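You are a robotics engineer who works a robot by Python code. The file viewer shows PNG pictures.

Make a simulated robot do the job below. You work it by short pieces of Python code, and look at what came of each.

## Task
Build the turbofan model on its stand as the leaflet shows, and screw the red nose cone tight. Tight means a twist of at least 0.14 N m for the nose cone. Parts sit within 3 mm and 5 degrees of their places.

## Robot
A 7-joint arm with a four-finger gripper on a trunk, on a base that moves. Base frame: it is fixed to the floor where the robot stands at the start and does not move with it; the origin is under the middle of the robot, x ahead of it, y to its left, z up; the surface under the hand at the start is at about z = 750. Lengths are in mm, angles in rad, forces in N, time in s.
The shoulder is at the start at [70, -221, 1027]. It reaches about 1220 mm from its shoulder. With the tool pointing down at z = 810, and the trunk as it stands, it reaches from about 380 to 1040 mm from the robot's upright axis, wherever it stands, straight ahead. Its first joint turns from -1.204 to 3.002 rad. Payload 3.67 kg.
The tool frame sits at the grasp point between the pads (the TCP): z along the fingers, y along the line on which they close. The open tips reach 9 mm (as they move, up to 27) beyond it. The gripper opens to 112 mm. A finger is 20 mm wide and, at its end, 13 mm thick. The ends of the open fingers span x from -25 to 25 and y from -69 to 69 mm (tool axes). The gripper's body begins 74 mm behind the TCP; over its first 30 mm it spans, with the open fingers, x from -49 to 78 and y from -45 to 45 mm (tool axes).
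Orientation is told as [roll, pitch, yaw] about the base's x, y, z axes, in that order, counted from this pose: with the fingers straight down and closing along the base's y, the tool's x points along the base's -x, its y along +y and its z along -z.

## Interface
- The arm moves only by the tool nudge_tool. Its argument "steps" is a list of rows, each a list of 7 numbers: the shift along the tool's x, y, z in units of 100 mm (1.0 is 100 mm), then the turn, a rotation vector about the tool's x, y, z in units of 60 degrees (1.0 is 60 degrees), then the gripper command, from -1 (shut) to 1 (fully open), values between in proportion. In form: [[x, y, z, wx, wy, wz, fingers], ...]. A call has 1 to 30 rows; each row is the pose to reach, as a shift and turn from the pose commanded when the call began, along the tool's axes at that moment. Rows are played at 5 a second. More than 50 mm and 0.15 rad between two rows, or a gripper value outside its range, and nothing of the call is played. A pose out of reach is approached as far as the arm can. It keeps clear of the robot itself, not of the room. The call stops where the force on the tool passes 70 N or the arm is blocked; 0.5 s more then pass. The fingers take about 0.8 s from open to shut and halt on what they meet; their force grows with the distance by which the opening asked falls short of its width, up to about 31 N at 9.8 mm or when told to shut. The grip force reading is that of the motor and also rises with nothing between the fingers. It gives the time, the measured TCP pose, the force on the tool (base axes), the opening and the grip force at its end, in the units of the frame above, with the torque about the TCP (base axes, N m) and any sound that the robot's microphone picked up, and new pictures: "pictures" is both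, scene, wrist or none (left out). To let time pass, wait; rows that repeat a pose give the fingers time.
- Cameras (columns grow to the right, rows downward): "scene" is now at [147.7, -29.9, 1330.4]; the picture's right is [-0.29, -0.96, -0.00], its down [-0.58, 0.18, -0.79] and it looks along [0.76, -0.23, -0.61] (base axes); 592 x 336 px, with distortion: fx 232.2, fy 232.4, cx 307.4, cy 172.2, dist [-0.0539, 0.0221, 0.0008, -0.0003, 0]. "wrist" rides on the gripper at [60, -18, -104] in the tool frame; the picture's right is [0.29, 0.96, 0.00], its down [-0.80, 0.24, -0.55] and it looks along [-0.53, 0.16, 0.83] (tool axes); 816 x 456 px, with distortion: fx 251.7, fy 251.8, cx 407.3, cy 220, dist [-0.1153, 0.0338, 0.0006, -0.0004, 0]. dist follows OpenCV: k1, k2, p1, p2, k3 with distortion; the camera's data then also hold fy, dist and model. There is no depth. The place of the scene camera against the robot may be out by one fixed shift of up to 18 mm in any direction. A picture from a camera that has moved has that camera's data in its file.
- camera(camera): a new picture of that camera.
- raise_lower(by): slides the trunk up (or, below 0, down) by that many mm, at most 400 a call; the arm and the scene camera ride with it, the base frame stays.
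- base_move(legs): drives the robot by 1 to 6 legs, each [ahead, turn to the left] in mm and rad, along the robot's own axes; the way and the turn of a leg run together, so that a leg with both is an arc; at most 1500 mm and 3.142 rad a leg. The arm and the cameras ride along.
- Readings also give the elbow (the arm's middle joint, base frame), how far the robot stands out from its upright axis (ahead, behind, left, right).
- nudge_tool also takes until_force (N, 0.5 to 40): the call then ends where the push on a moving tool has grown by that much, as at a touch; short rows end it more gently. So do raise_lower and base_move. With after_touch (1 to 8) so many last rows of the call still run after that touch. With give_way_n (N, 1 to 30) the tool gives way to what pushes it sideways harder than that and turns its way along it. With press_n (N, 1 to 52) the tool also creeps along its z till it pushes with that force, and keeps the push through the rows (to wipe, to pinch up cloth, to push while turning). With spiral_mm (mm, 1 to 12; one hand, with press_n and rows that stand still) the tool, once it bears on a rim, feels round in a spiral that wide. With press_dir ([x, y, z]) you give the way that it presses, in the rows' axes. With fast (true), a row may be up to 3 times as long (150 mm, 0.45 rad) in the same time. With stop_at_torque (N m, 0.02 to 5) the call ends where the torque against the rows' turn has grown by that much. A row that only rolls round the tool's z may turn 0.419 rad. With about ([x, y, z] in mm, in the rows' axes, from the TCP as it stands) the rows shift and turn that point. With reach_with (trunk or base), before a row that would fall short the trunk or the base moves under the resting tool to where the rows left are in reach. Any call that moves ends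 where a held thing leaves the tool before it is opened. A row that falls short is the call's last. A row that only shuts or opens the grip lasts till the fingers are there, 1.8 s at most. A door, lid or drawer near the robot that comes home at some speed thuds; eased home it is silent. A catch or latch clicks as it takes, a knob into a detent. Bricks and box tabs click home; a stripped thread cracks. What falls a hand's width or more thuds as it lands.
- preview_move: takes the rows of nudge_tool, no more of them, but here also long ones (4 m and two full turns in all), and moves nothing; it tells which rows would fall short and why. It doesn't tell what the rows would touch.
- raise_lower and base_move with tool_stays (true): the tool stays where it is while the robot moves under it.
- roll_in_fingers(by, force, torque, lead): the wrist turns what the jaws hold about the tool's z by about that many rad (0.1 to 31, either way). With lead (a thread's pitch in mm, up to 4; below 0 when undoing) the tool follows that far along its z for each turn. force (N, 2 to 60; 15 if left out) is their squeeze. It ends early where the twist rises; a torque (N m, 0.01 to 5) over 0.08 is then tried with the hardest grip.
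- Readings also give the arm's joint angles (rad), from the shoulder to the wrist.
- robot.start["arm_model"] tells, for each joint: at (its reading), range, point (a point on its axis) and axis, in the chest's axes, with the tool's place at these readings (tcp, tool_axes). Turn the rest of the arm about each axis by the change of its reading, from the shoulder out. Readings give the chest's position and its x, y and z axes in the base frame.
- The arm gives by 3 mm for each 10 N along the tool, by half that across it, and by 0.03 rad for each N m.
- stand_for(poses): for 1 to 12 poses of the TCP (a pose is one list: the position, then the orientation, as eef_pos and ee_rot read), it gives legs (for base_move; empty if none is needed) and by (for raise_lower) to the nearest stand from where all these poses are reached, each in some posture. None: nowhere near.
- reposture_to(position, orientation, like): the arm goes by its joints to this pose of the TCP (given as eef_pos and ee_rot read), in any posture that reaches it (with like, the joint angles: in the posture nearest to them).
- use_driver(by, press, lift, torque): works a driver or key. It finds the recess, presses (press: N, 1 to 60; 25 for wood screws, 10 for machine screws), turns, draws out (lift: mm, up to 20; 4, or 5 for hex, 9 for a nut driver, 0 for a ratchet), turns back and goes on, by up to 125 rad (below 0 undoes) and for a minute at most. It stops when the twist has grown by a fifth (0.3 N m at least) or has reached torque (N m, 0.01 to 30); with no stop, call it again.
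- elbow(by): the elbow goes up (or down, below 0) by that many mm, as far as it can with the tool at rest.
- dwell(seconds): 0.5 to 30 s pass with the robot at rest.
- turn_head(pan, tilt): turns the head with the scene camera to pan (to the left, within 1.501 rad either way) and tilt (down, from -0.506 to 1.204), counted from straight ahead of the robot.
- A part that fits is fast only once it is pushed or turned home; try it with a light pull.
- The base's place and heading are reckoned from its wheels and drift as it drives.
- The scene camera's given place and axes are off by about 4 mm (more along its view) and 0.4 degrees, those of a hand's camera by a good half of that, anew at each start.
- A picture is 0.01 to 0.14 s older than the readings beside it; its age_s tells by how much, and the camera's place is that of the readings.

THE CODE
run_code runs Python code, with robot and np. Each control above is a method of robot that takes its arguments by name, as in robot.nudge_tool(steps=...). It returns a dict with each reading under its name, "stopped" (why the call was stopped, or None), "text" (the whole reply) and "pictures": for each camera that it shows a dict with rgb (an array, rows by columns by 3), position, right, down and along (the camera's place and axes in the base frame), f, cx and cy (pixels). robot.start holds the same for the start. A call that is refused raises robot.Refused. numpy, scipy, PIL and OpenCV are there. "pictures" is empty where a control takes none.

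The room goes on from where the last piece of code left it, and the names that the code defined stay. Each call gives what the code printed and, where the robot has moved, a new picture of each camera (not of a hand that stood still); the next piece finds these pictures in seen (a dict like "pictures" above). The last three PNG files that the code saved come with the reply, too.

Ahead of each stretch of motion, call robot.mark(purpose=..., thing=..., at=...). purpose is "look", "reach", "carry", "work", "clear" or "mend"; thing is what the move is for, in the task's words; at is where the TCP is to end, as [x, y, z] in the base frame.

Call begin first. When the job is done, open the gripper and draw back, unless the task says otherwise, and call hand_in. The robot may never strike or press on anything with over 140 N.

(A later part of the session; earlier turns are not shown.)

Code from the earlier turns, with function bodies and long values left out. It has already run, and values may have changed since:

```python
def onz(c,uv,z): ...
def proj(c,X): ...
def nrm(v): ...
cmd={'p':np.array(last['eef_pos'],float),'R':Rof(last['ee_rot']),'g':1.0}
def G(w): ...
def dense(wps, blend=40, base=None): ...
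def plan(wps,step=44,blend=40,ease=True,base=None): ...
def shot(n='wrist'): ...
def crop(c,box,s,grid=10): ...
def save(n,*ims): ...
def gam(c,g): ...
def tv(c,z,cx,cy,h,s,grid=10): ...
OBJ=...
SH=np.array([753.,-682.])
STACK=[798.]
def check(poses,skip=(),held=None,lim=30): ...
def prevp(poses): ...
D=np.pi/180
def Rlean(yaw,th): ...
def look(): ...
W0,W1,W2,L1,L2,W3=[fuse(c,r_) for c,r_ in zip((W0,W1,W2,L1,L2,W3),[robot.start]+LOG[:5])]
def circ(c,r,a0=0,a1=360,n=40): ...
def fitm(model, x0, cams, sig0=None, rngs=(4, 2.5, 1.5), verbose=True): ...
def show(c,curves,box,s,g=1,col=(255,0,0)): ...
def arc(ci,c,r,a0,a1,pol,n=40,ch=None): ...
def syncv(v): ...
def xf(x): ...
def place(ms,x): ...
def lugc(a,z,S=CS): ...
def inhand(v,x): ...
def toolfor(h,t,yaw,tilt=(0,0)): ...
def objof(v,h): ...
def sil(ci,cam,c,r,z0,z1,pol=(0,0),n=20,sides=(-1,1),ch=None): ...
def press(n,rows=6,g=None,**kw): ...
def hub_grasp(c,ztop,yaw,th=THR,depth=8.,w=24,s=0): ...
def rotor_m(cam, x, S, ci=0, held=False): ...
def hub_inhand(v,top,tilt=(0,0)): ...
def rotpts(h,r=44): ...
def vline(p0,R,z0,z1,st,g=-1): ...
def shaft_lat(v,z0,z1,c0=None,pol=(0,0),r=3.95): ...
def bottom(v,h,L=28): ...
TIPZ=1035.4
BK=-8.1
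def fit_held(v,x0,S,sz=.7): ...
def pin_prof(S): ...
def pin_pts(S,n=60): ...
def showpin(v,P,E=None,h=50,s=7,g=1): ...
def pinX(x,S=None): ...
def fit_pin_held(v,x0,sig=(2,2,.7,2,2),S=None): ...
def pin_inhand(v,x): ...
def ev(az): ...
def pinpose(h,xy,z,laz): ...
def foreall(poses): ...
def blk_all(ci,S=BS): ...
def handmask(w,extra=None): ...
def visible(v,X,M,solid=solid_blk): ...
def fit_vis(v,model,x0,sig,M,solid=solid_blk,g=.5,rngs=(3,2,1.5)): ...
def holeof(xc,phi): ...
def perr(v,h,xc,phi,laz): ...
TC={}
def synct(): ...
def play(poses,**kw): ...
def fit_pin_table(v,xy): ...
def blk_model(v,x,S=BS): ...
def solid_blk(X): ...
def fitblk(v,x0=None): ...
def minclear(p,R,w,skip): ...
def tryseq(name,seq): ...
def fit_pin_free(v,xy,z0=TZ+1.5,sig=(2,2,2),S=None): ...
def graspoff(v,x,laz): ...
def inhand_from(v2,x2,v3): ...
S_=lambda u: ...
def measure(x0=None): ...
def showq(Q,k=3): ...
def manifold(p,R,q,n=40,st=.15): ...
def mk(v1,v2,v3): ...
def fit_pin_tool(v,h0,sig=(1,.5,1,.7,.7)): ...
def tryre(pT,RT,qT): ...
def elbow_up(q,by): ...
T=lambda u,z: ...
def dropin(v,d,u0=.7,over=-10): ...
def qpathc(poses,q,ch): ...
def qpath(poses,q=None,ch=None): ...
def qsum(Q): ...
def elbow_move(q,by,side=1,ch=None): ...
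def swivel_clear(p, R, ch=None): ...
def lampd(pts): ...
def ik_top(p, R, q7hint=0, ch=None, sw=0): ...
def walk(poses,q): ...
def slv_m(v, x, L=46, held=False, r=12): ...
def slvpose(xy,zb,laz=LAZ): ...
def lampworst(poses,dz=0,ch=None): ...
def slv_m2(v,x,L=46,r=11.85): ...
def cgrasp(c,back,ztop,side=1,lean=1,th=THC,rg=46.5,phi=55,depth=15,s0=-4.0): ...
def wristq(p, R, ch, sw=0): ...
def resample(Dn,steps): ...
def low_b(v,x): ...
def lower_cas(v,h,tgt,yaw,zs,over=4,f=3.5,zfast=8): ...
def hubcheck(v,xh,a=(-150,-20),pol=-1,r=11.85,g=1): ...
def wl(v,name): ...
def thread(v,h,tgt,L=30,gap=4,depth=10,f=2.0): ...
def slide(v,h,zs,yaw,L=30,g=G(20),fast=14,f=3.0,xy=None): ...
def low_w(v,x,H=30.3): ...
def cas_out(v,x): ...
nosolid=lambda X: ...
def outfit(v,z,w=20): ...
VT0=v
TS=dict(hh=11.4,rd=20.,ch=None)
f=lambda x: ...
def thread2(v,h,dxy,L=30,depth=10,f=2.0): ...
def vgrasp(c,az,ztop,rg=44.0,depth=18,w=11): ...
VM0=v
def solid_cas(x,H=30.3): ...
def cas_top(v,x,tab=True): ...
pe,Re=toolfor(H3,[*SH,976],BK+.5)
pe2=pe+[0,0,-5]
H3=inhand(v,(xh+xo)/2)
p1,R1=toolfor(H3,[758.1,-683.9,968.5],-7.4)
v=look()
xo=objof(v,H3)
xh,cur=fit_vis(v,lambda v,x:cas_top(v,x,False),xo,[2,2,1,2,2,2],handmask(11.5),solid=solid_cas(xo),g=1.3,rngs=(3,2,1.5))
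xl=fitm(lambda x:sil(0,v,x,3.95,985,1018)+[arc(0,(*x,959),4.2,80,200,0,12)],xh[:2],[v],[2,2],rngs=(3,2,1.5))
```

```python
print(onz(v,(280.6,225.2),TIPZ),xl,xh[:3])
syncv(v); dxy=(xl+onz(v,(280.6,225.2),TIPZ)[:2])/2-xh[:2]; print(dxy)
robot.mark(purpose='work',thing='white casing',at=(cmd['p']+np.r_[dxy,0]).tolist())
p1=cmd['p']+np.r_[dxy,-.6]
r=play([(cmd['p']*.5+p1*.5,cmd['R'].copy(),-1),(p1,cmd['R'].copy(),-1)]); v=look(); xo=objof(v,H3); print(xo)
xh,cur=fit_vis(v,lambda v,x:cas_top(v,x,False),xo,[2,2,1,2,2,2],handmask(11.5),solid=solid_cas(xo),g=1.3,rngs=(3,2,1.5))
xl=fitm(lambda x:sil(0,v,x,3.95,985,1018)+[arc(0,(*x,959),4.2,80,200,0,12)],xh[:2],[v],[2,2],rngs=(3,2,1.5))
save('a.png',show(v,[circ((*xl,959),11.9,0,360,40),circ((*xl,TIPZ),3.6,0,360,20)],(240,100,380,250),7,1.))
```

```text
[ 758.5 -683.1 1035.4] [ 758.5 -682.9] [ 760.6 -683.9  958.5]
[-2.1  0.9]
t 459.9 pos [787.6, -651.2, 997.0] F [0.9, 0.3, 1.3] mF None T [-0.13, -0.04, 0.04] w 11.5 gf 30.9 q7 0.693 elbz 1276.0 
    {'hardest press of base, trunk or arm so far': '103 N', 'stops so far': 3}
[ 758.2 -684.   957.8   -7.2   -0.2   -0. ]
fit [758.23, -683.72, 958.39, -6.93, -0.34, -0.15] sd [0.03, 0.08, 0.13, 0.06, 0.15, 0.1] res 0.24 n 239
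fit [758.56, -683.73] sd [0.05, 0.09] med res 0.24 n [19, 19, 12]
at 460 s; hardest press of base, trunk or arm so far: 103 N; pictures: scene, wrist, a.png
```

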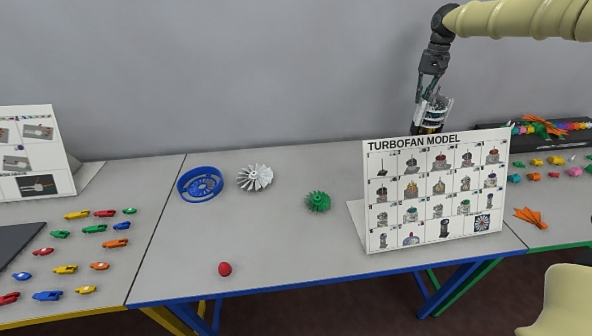

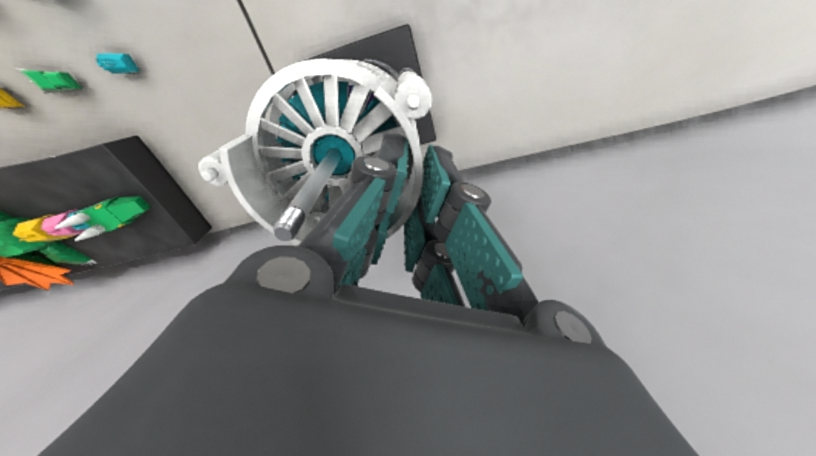

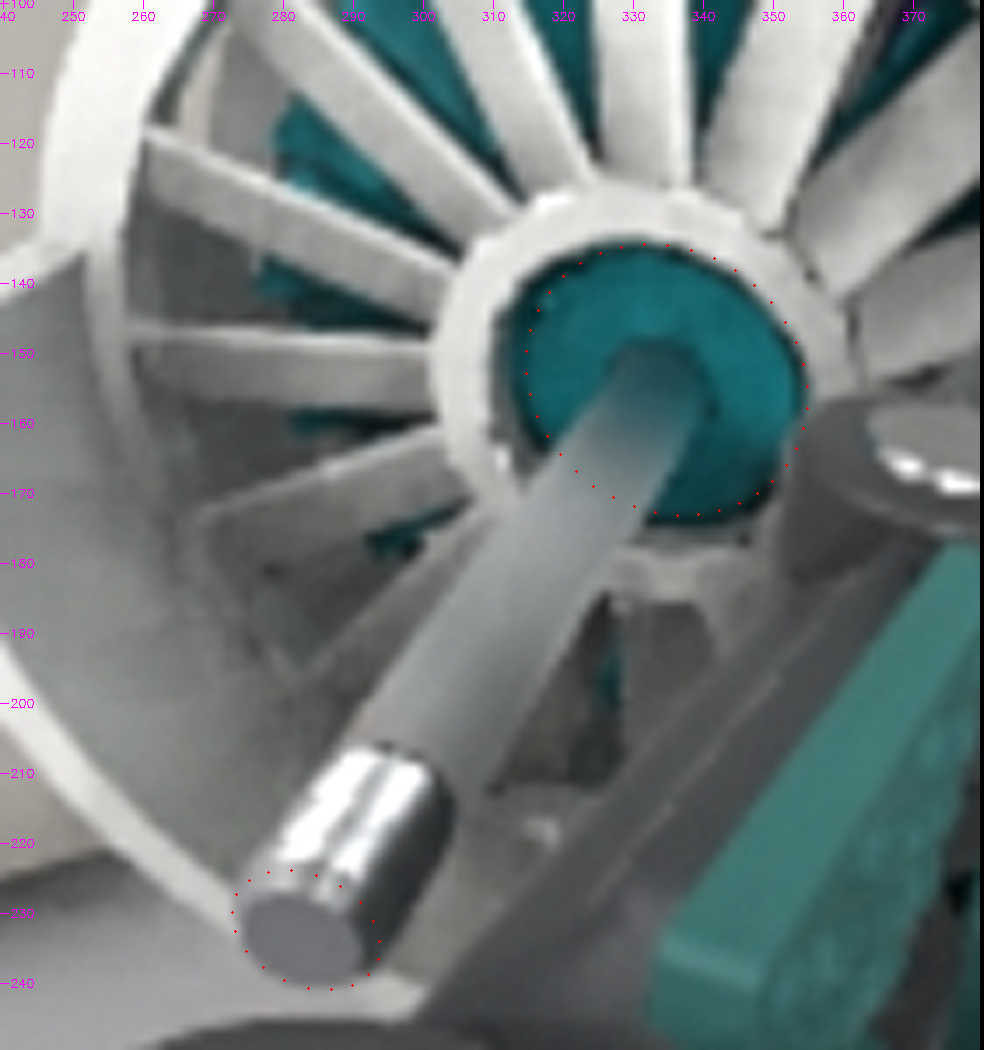

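```python
STACK[0]=994
GRN=np.array([619.2,-210.])
syncv(v); TC.update(p=cmd['p'].copy(),R=cmd['R'].copy())
p0,R1=cmd['p'].copy(),cmd['R'].copy(); base=dict(p=p0,R=R1,g=G(20))
print(onz(VM0,(528,-18),765))
for la in (60,80,100,120):
    pg,Rg=hub_grasp(GRN,779.0,(la-180)*D)
    wps=[(p0+[0,0,34],R1,G(20),12),(p0+[-2,55,42],R1,G(22),30),(np.array([720,-330,985.]),Rlean(((137+la)/2-180)*D,25*D),G(30),110),(pg+[0,0,80],Rg,G(38),45),(pg+[0,0,30],Rg,G(38))]
    ps=[(p0,R1,G(20))]+resample(dense(wps,40,base),(12,10,44,.25))
    print(la); check(ps+[(pg,Rg,G(34))],skip=('stack','green'),lim=70); qsum(qpath(ps+[(pg,Rg,0)])); print(swivel_clear(pg,Rg))
```

```text
[ 636.7 -193.8  765. ]
60
clear: {'table': (23, 20.0), 'wall': (47, 0.0), 'shaft': (6, 0.0)} wrist-shoulder 636 861 rows 21
end q [2.35, -0.01, 0.28, 1.9, -0.75, -1.2, 2.9] err 0.2 fore 156.0 lamp 153.0 @ 14 elbz max 1450.0 dq 0.22
[32, 88, 137, 175, 200, 212]
80
clear: {'table': (23, 19.0), 'wall': (47, 0.0), 'shaft': (6, 0.0)} wrist-shoulder 596 861 rows 20
end q [2.39, -0.03, 0.31, 2.01, -0.99, -1.1, 2.82] err 0.2 fore 155.0 lamp 151.0 @ 14 elbz max 1456.0 dq 0.19
[28, 92, 144, 182, 203, 208]
100
clear: {'table': (23, 18.0), 'wall': (47, 0.0), 'shaft': (6, 0.0)} wrist-shoulder 547 860 rows 19
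end q [2.43, -0.02, 0.33, 2.13, -1.27, -1.0, 2.78] err 0.2 fore 139.0 lamp 149.0 @ 14 elbz max 1463.0 dq 0.19
[26, 92, 144, 178, 192, 192]
120
clear: {'leaf': (58, 10.3), 'table': (23, 18.0), 'wall': (47, 0.0), 'shaft': (6, 0.0)} wrist-shoulder 496 860 rows 19
end q [2.45, 0.04, 0.35, 2.25, -1.62, -0.94, 2.77] err 0.2 fore 122.0 lamp 150.0 @ 14 elbz max 1466.0 dq 0.2
[29, 87, 135, 164, 166, 166]
at 460 s; hardest press of base, trunk or arm so far: 103 N; pictures: none, as the robot has not moved
```

```python
LP=110; pg,Rg=hub_grasp(GRN,779.0,(LP-180)*D)
wps=[(p0+[0,0,36],R1,G(20),10),(p0+[-2,55,44],R1,G(22),30),(np.array([725,-320,985.]),Rlean(((137+LP)/2-180)*D,25*D),G(30),110),(pg+[0,0,80],Rg,G(38),45),(pg+[0,0,30],Rg,G(38))]
ps=[(p0,R1,G(20))]+resample(dense(wps,40,base),(12,10,42,.25)); prevp(ps+[(pg,Rg,0)]); print([(p-p0).round().tolist() for p,R,g in ps[:7]])
robot.mark(purpose='clear',thing='white casing',at=ps[4][0].tolist())
r=play(ps[:5]); v=look(); VC3=v
x0=np.array([*SH,959,BK,0,0])
xs_,cur=fit_vis(v,lambda v,x:cas_top(v,x,False),x0,[3,3,2,2,2,2],handmask(22),solid=solid_cas(x0),g=1.5,rngs=(4,3,2,1.5))
xl=fitm(lambda x:sil(0,v,x,3.95,985,1018)+[arc(0,(*x,959),4.2,0,150,0,12)],xs_[:2],[v],[2,2],rngs=(3,2,1.5))
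save('b.png',show(v,cur,(200,40,440,260),4,1.3))
```

```text
every row is in reach
[[0.0, 0.0, 0.0], [0.0, 0.0, 13.0], [-0.0, 1.0, 30.0], [-1.0, 20.0, 39.0], [-2.0, 47.0, 42.0], [-8.0, 82.0, 38.0], [-16.0, 122.0, 30.0]]
t 462.1 pos [784.6, -602.0, 1036.1] F [0.4, 0.2, -1.1] mF None T [0.02, -0.03, -0.01] w 21.3 gf 0.0 q7 0.775 elbz 1304.7 
    {'hardest press of base, trunk or arm so far': '103 N', 'stops so far': 3}
fit [757.65, -684.37, 956.77, -6.8, -1.03, -0.41] sd [0.03, 0.15, 0.19, 0.07, 0.15, 0.12] res 0.19 n 275
fit [757.92, -683.21] sd [0.07, 0.14] med res 0.22 n [20, 19, 11]
at 462 s; hardest press of base, trunk or arm so far: 103 N; pictures: scene, wrist, b.png
```

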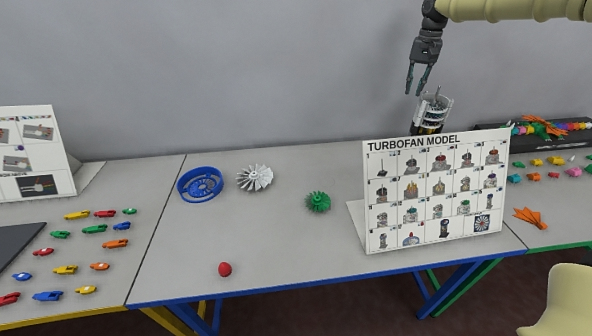

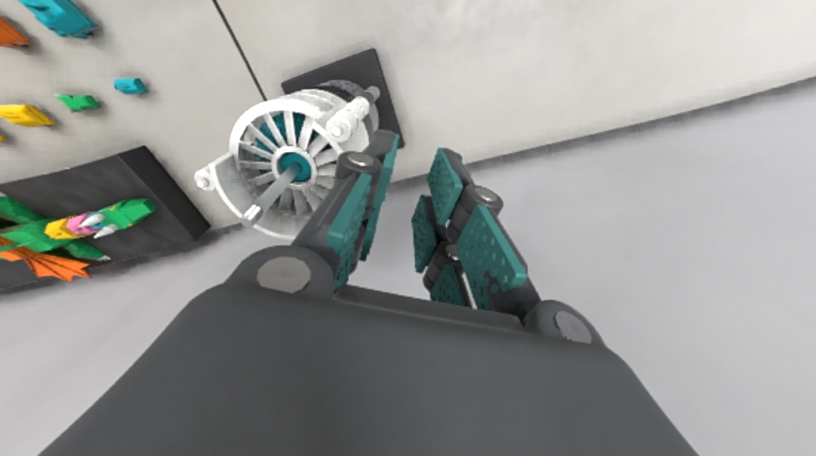

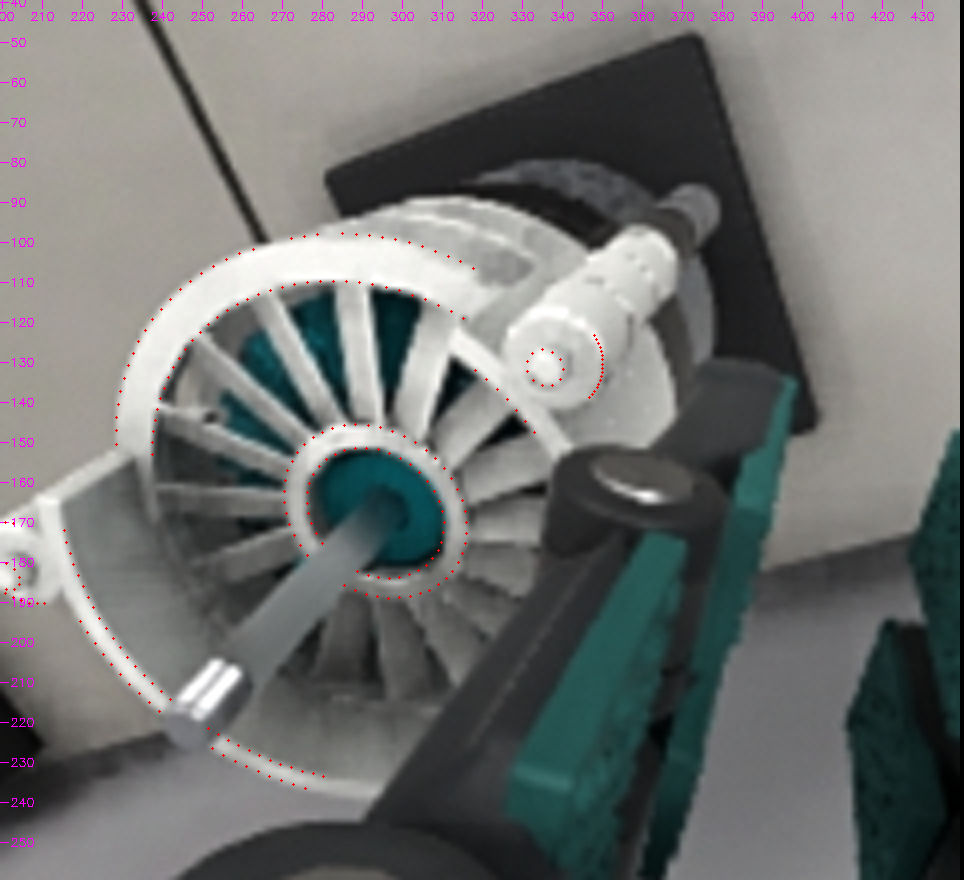

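```python
robot.mark(purpose='reach',thing='green rotor',at=pg.tolist())
r=play(ps[5:]); v=look(); print(r['joint angles']); VG0=v
f=lambda x:rotor_m(v,np.r_[x,0,0],TS)
xt=fitm(f,[*GRN,778.7],[gam(v,.8)],[3,3,.4],rngs=(6,4,3,2,1.5))
save('a.png',show(v,[m[1] for m in f(xt)],(330,0,530,170),6,.8))
```

```text
t 466.3 pos [618.6, -209.1, 839.0] F [-0.2, 0.6, 0.4] mF None T [0.01, -0.02, -0.02] w 38.4 gf 0.1 q7 2.707 elbz 1429.5 
    {'hardest press of base, trunk or arm so far': '103 N', 'stops so far': 3}
[2.498, 0.024, 0.36, 2.194, -1.389, -0.984, 2.707]
fit [618.78, -209.83, 778.94] sd [0.12, 0.22, 0.23] med res 0.25 n [17, 17, 24, 28, 13]
at 466 s; hardest press of base, trunk or arm so far: 103 N; pictures: scene, wrist, a.png
```

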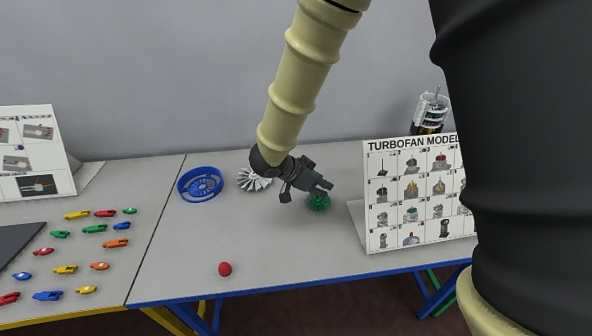

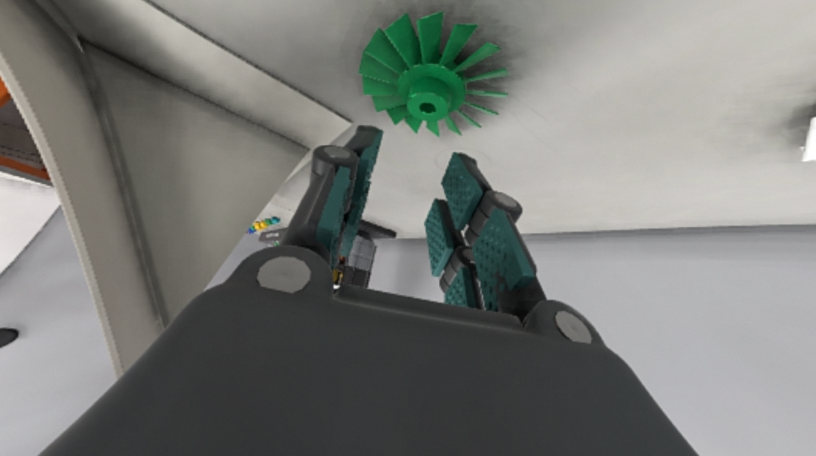

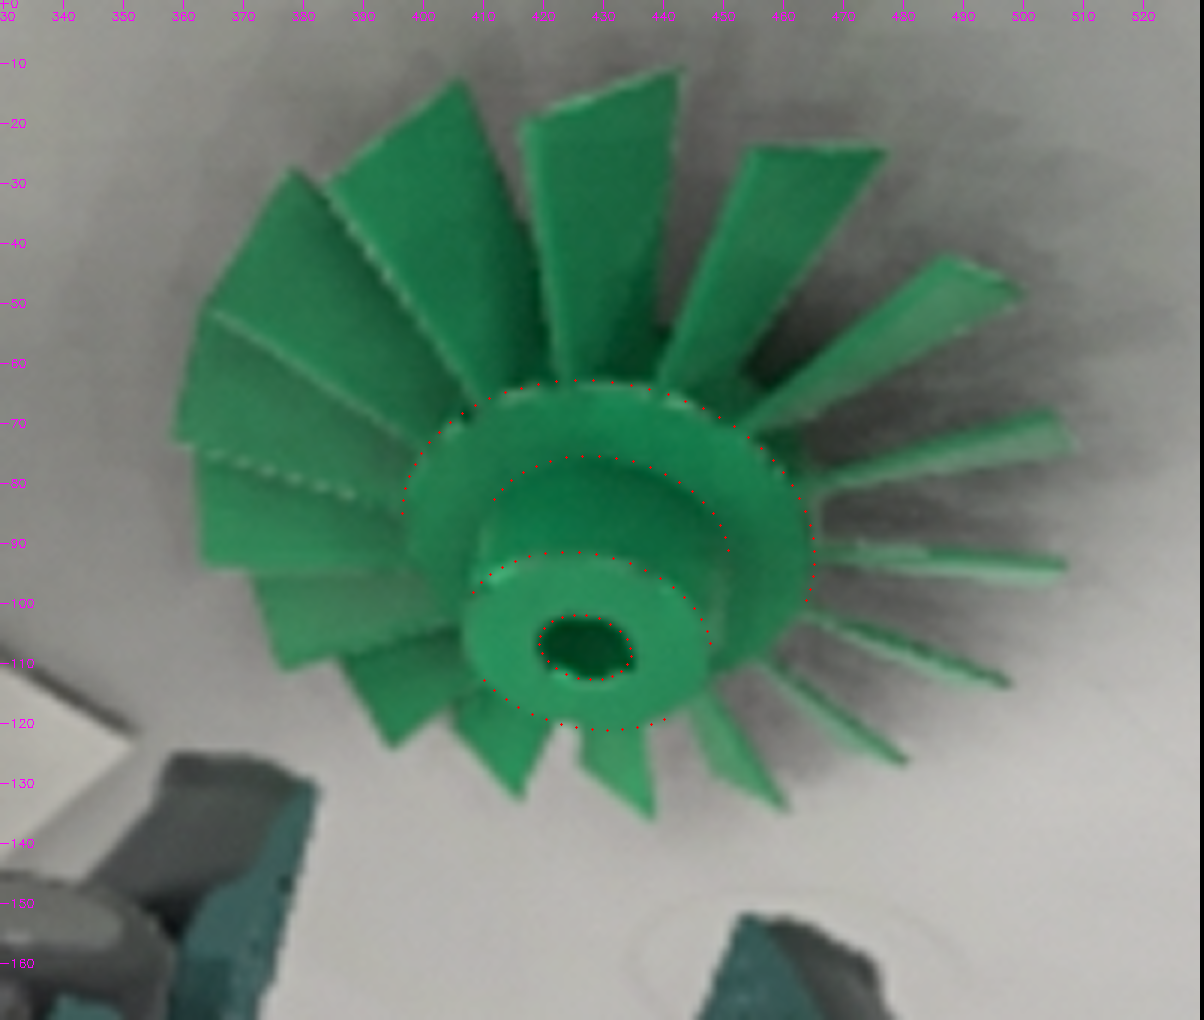

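```python
pg,Rg=hub_grasp(xt[:2],xt[2],(LP-180)*D,depth=8.8,s=.5)
syncv(v); print(pg-v['tp'])
robot.mark(purpose='reach',thing='green rotor',at=pg.tolist())
r=play(plan([(pg+[0,0,15],Rg,G(36),5),(pg,Rg,G(34))],step=12)); v=look(); VG1=v
xt1,ms=fit_held(gam(v,.8),xt,TS,sz=.4)
h=hub_inhand(v,xt1); print(h[1])
if np.linalg.norm(h[1]-[19.3,-.3,20])<2.3:
    r=play([(cmd['p'].copy(),cmd['R'].copy(),-1)]); v=look(); VG2=v
    xt2,ms=fit_held(gam(v,.8),xt1,TS,sz=.4)
    HR=hub_inhand(v,xt2); print(HR[1])
save('a.png',show(v,[m[1] for m in ms],(320,40,530,220),5,.8))
```

```text
[  0.6  -0.2 -31.9]
t 467.7 pos [619.5, -209.7, 806.3] F [0.0, 0.4, -0.3] mF None T [-0.04, 0.01, 0.01] w 34.6 gf 0.0 q7 2.779 elbz 1411.5 
    {'hardest press of base, trunk or arm so far': '103 N', 'stops so far': 3}
fit [618.27, -207.92, 779.98] sd [0.15, 0.32, 0.25] med res 0.29 n [19, 13, 24, 29]
[18.9 -0.9 18.1]
t 468.5 pos [619.7, -209.7, 806.1] F [0.3, -0.9, -0.3] mF [-0.05, -0.05, 0.21] T [0.06, -0.02, -0.01] w 22.3 gf 31.1 q7 2.779 elbz 1412.3 
    {'hardest press of base, trunk or arm so far': '103 N', 'stops so far': 3}
fit [618.92, -207.59, 780.16] sd [0.14, 0.27, 0.22] med res 0.26 n [13, 15, 24, 31]
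[18.8 -0.4 17.7]
at 469 s; hardest press of base, trunk or arm so far: 103 N; pictures: scene, wrist, a.png
```

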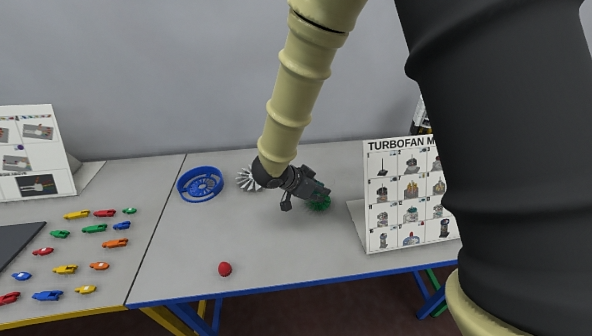

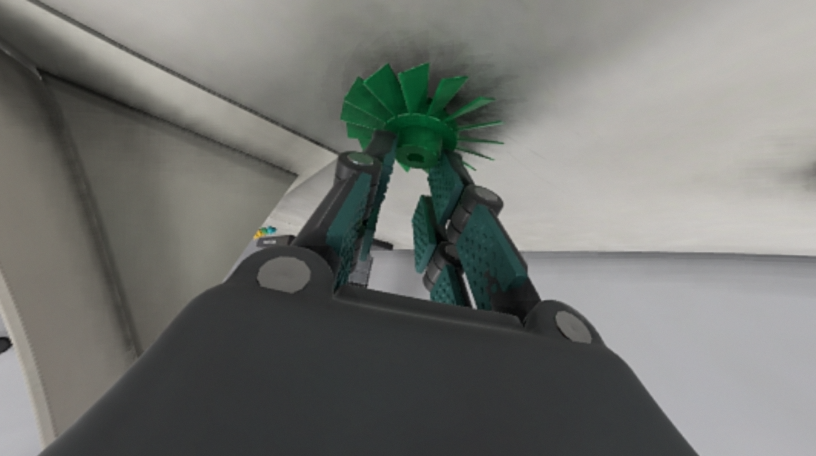

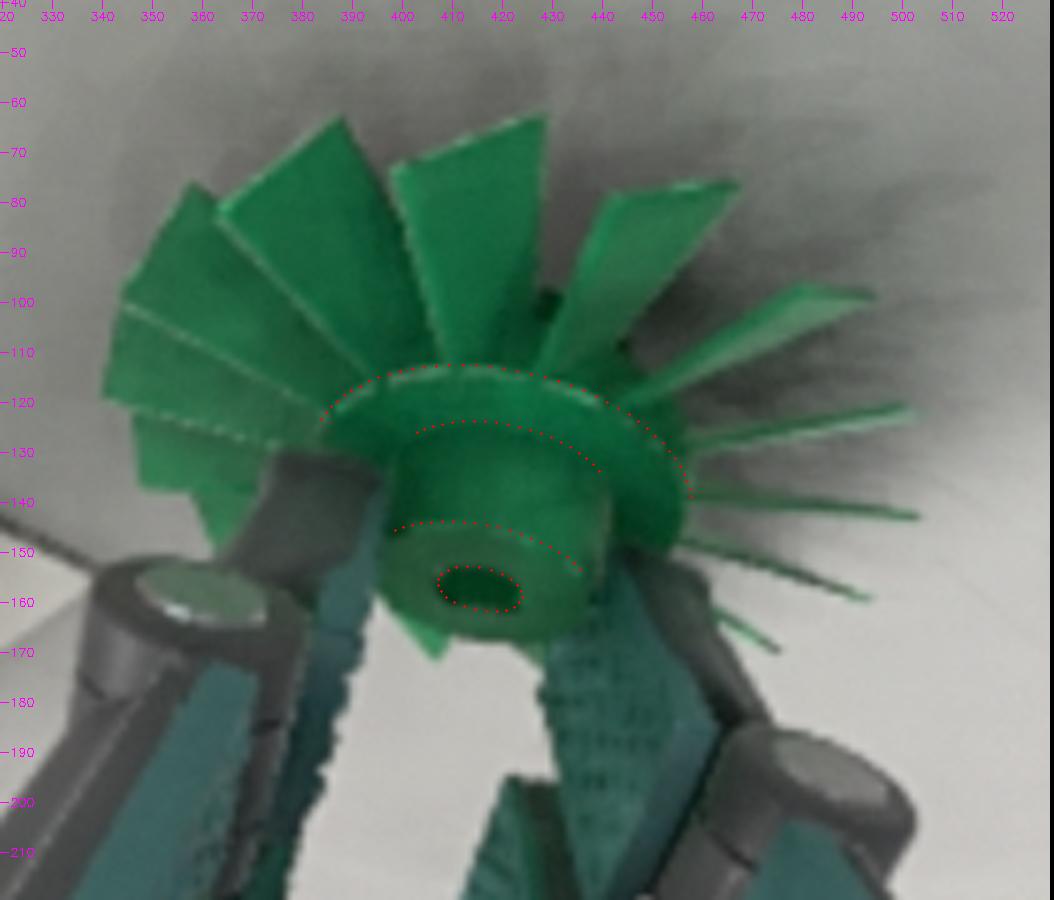

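```python
OBJ.pop('green',None)
HR=(HR[0],HR[1]+.9*np.array([-.3,.137,.94]))
synct(); p0,R1=cmd['p'].copy(),cmd['R'].copy()
pe,Re=toolfor(HR,[*SH,TIPZ+30+7],-65.9)
wp=[(p0+[4,0,70],R1,-1,50),(np.array([735,-440,pe[2]+22]),Re,-1,130),(pe+[0,0,20],Re,-1,14),(pe,Re,-1)]
ps=resample(dense(wp),(16,6,44,.35))
check([(p0,R1,-1)]+ps,skip=('table',),held=rotpts(HR,45),lim=70); print([(bottom(dict(tp=p,tR=R),HR,30)-[*SH,TIPZ]).round().tolist() for p,R,g in ps[-7:]]); qsum(qpath(ps)); prevp(ps)
```

```text
clear: {'leaf': (56, 5.0), 'shaft': (10, 19.0), 'stack': (50, 19.0)} wrist-shoulder 523 748 rows 20
[[-15.0, 145.0, 27.0], [-10.0, 103.0, 28.0], [-6.0, 61.0, 27.0], [-3.0, 25.0, 27.0], [-0.0, 4.0, 25.0], [0.0, 0.0, 14.0], [0.0, 0.0, 7.0]]
end q [2.8, 0.64, -0.02, 1.62, -1.46, -1.01, 1.55] err 0.1 fore 139.0 lamp 149.0 @ 3 elbz max 1489.0 dq 0.1
every row is in reach
at 469 s; hardest press of base, trunk or arm so far: 103 N; pictures: scene, wrist
```

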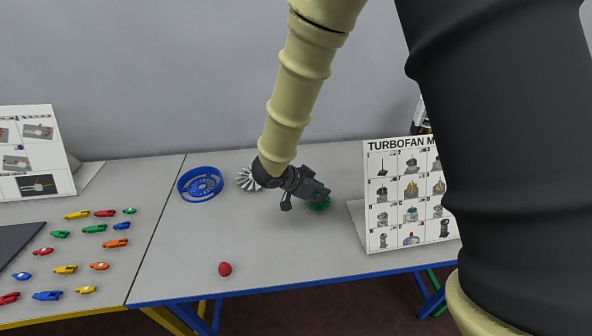

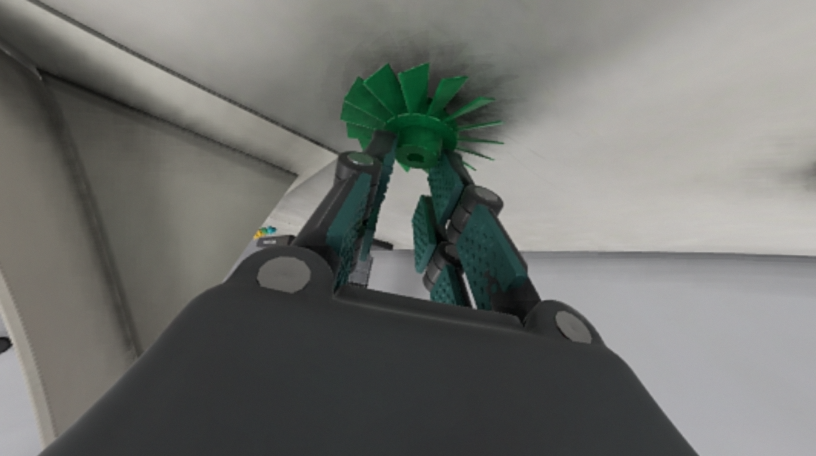

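```python
robot.mark(purpose='carry',thing='green rotor',at=toolfor(HR,[*SH,989],-65.9)[0].tolist())
r=play(ps); v=look(); VG3=v
xo=objof(v,HR); print(xo,bottom(v,HR,30))
c_,dv=shaft_lat(v,TIPZ-66,TIPZ-30,r=3.9); b=bottom(v,HR,30); print(b,(b[:2]-c_)@[-dv[1],dv[0]],(b[:2]-c_)@dv)
save('a.png',show(v,[m[1] for m in rotor_m(v,np.r_[xo[:3],xo[4:]],TS,held=True)]+[m[1] for m in sil(0,v,c_,3.9,TIPZ-70,TIPZ)]+[circ((*c_,989.3),49.9,0,360,90),circ((*c_,959),11.9,0,360,30)],(330,0,540,190),6,.8))
```

```text
t 473.4 pos [761.1, -684.5, 1097.8] F [-0.1, 0.8, -0.1] mF None T [0.0, -0.01, 0.04] w 22.3 gf 30.6 q7 1.553 elbz 1417.9 
    {'hardest press of base, trunk or arm so far': '103 N', 'stops so far': 3}
[ 760.3 -683.7 1071.3  -66.1    0.3   -0.1] [ 760.4 -683.6 1041.3]
shaft lateral 0.74 r 4.07 -> [ 759.7 -684.4] view dir [0.53, -0.85]
[ 760.4 -683.6 1041.3] 1.0053645301101184 -0.36987095599419156
at 473 s; hardest press of base, trunk or arm so far: 103 N; pictures: scene, wrist, a.png
```

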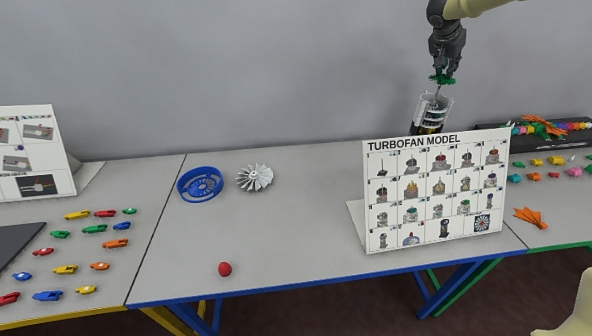

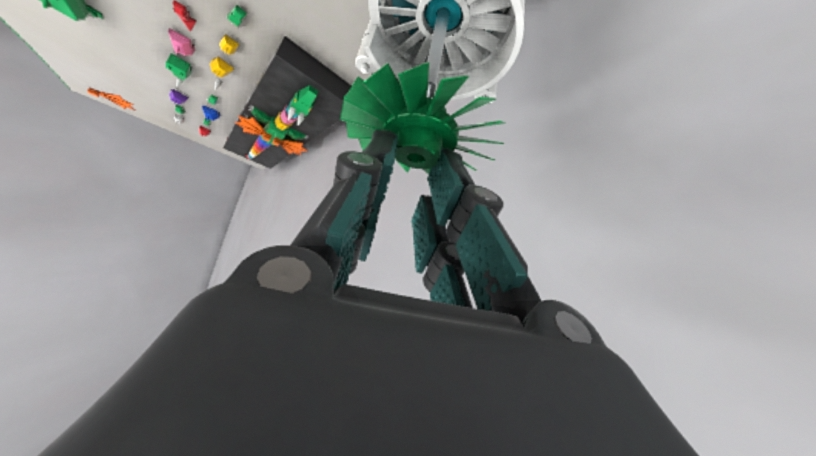

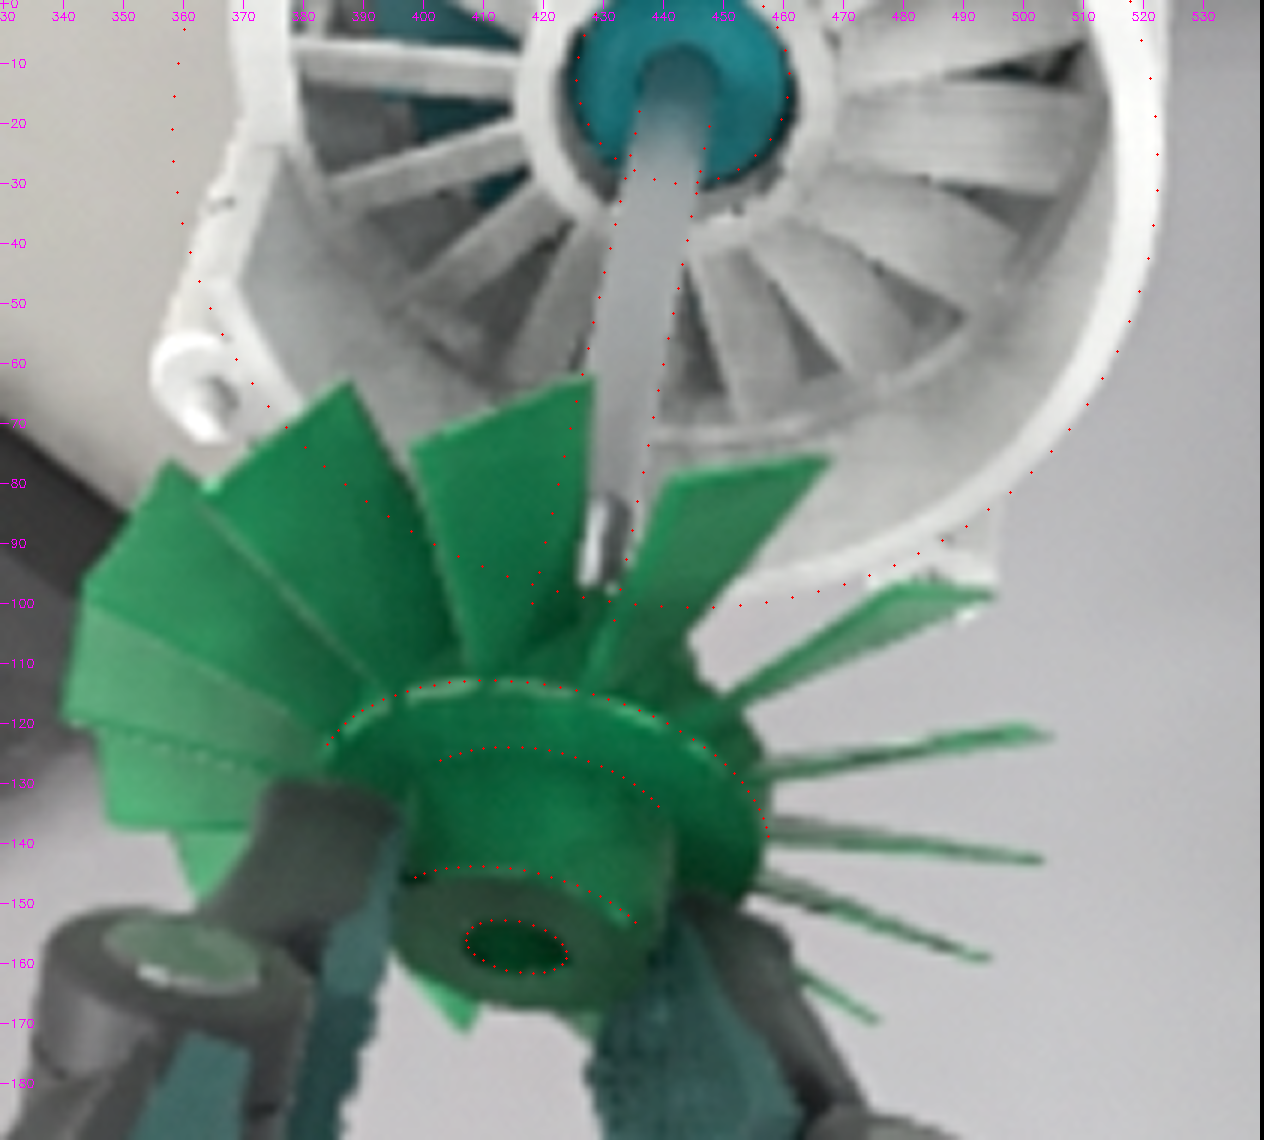

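```python
t=np.array([-dv[1],dv[0]])
robot.mark(purpose='carry',thing='green rotor',at=toolfor(HR,[*SH,989],-65.9)[0].tolist())
r,v=thread2(v,HR,-.8*t+.3*dv)
c_,dv=shaft_lat(v,TIPZ-70,TIPZ-40,r=3.9); b=bottom(v,HR,30); print(b,(b[:2]-c_)@[-dv[1],dv[0]],(b[:2]-c_)@dv)
if r['stopped'] and b[2]>TIPZ-3:
    robot.mark(purpose='work',thing='green rotor',at=toolfor(HR,[*SH,989],-65.9)[0].tolist())
    r=press(4,rows=3,spiral_mm=3); v=look(); print(bottom(v,HR,30),objof(v,HR))
xo=objof(v,HR)
save('a.png',show(v,[m[1] for m in rotor_m(v,np.r_[xo[:3],xo[4:]],TS,held=True)],(320,0,540,220),4,.8))
```

```text
t 475.0 pos [760.6, -686.6, 1091.2] F [0.0, 0.2, 0.4] mF None T [0.0, 0.01, -0.02] w 22.3 gf 30.6 q7 1.562 elbz 1416.4 STOP stopped in row 6: the force on the tool changed by as much as was asked; the commanded pose now lies on the ro
    {'hardest press of base, trunk or arm so far': '103 N', 'stops so far': 3}
bottom [ 759.6 -684.7 1035.3]
shaft lateral 0.07 r 4.05 -> [ 759.2 -684.8] view dir [0.54, -0.84]
[ 759.6 -684.7 1035.3] 0.4249939093524465 0.24388397348804355
t 487.4 pos [759.3, -686.6, 1017.5] F [-0.8, 2.1, 0.3] mF [-0.4, 1.42, 0.39] T [0.06, 0.05, 0.02] w 22.3 gf 31.0 q7 1.689 elbz 1404.0 
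    {'hardest press of base, trunk or arm so far': '103 N', 'stops so far': 3}
[ 758.4 -684.9  961.1] [ 758.4 -685.1  991.1  -66.2    0.4   -0.1]
at 487 s; hardest press of base, trunk or arm so far: 103 N; pictures: scene, wrist, a.png
```

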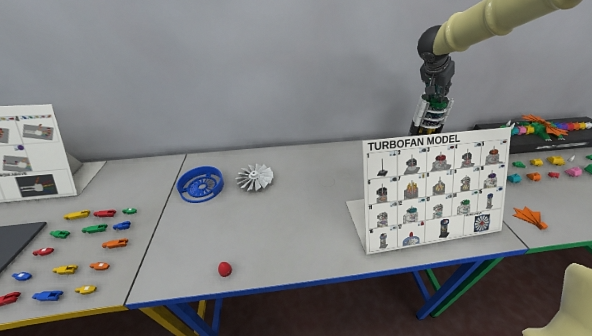

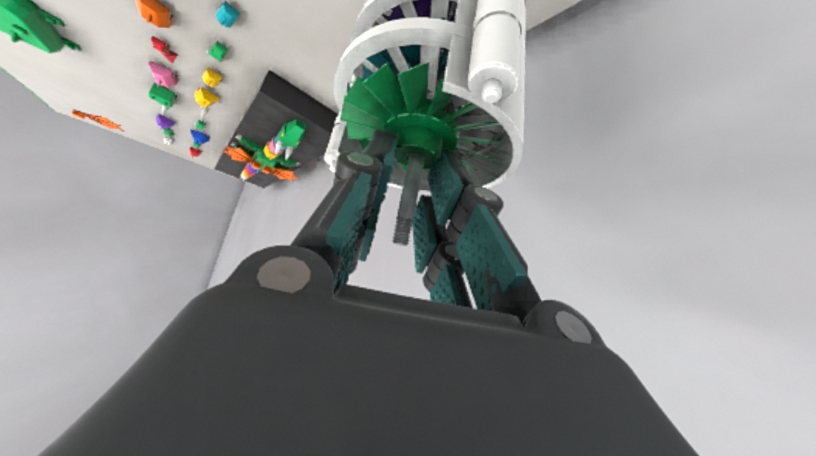

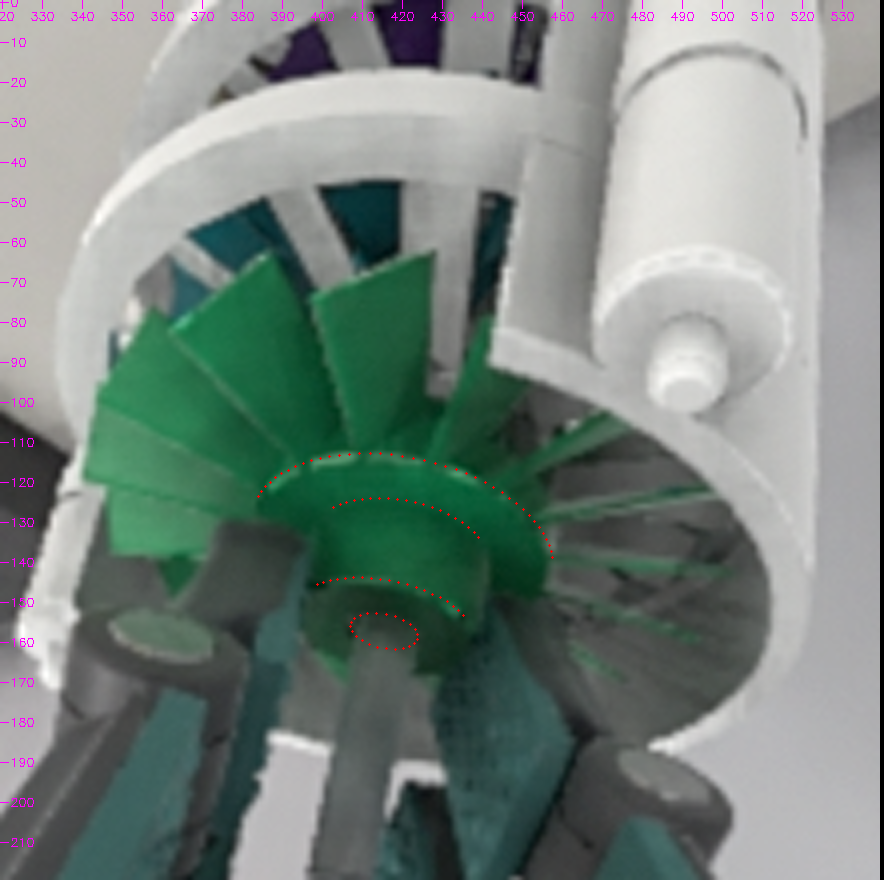

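```python
syncv(v); p1,R1=cmd['p'].copy()+[0,.5,0],cmd['R'].copy()
robot.mark(purpose='carry',thing='green rotor',at=toolfor(HR,[*SH,989],-65.9)[0].tolist())
r=play(vline(p1,R1,0,-6,1.5,G(20)),until_force=2.5); v=look(); print(bottom(v,HR,30)); VGS=v
save('a.png',crop(gam(v,.7),(385,205,420,250),18,5))
zz=np.array([[*SH,z] for z in (1023,1024,1025,1030,1035.4)]); zz[:,:2]+=4*nrm(v['position'][:2]-SH); print(proj(v,zz))
```

```text
t 488.5 pos [760.5, -685.6, 1016.4] F [-1.6, 1.3, -1.0] mF None T [0.04, 0.02, -0.01] w 22.3 gf 7.5 q7 1.688 elbz 1405.6 STOP stopped in row 3: the force on the tool changed by as much as was asked; the commanded pose now lies on the ro
    {'hardest press of base, trunk or arm so far': '103 N', 'stops so far': 3}
[ 758.7 -684.   960.2]
[[403.9 216.4]
 [403.4 218.5]
 [403.  220.5]
 [400.9 231. ]
 [398.6 242.6]]
at 489 s; hardest press of base, trunk or arm so far: 103 N; pictures: scene, wrist, a.png
```

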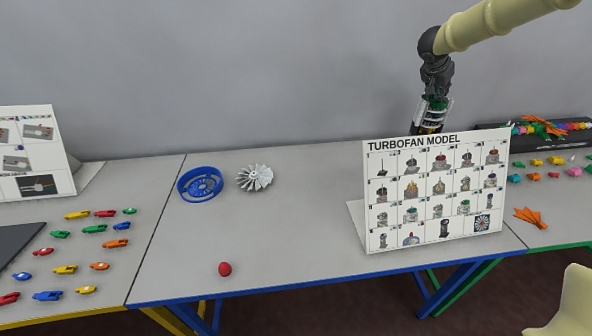

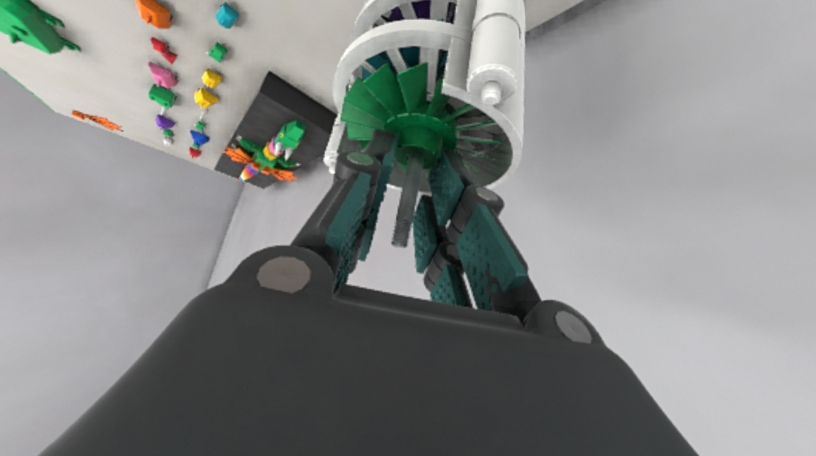

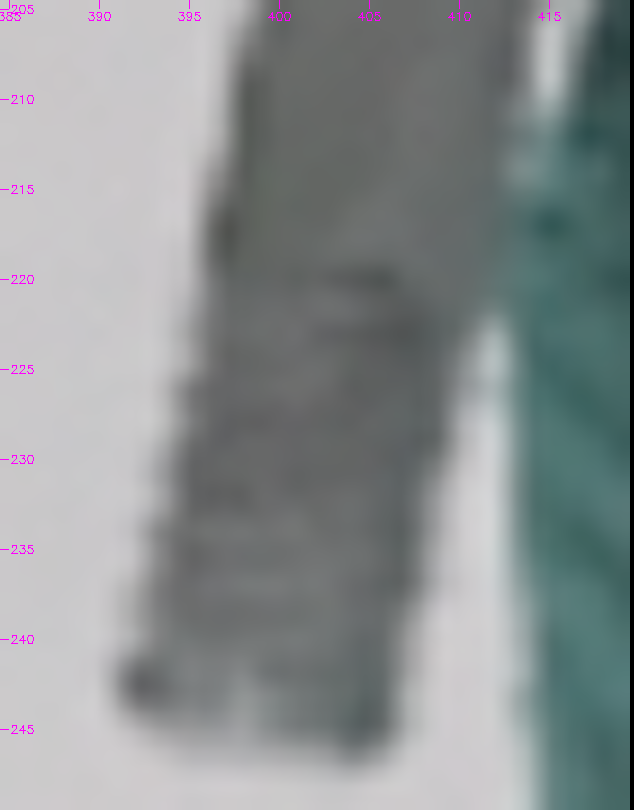

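```python
save('a.png',crop(gam(VT0,.7),(510,115,770,250),6))
save('b.png',tv(gam(W1,.7),755,805,143,100,4,10),tv(gam(VT0,.7),755,805,143,100,4,10))
sc=shot('scene'); save('c.png',crop(gam(sc,.7),(168,158,280,210),12,10))
```

```text
at 489 s; hardest press of base, trunk or arm so far: 103 N; pictures: a.png, b.png, c.png
```

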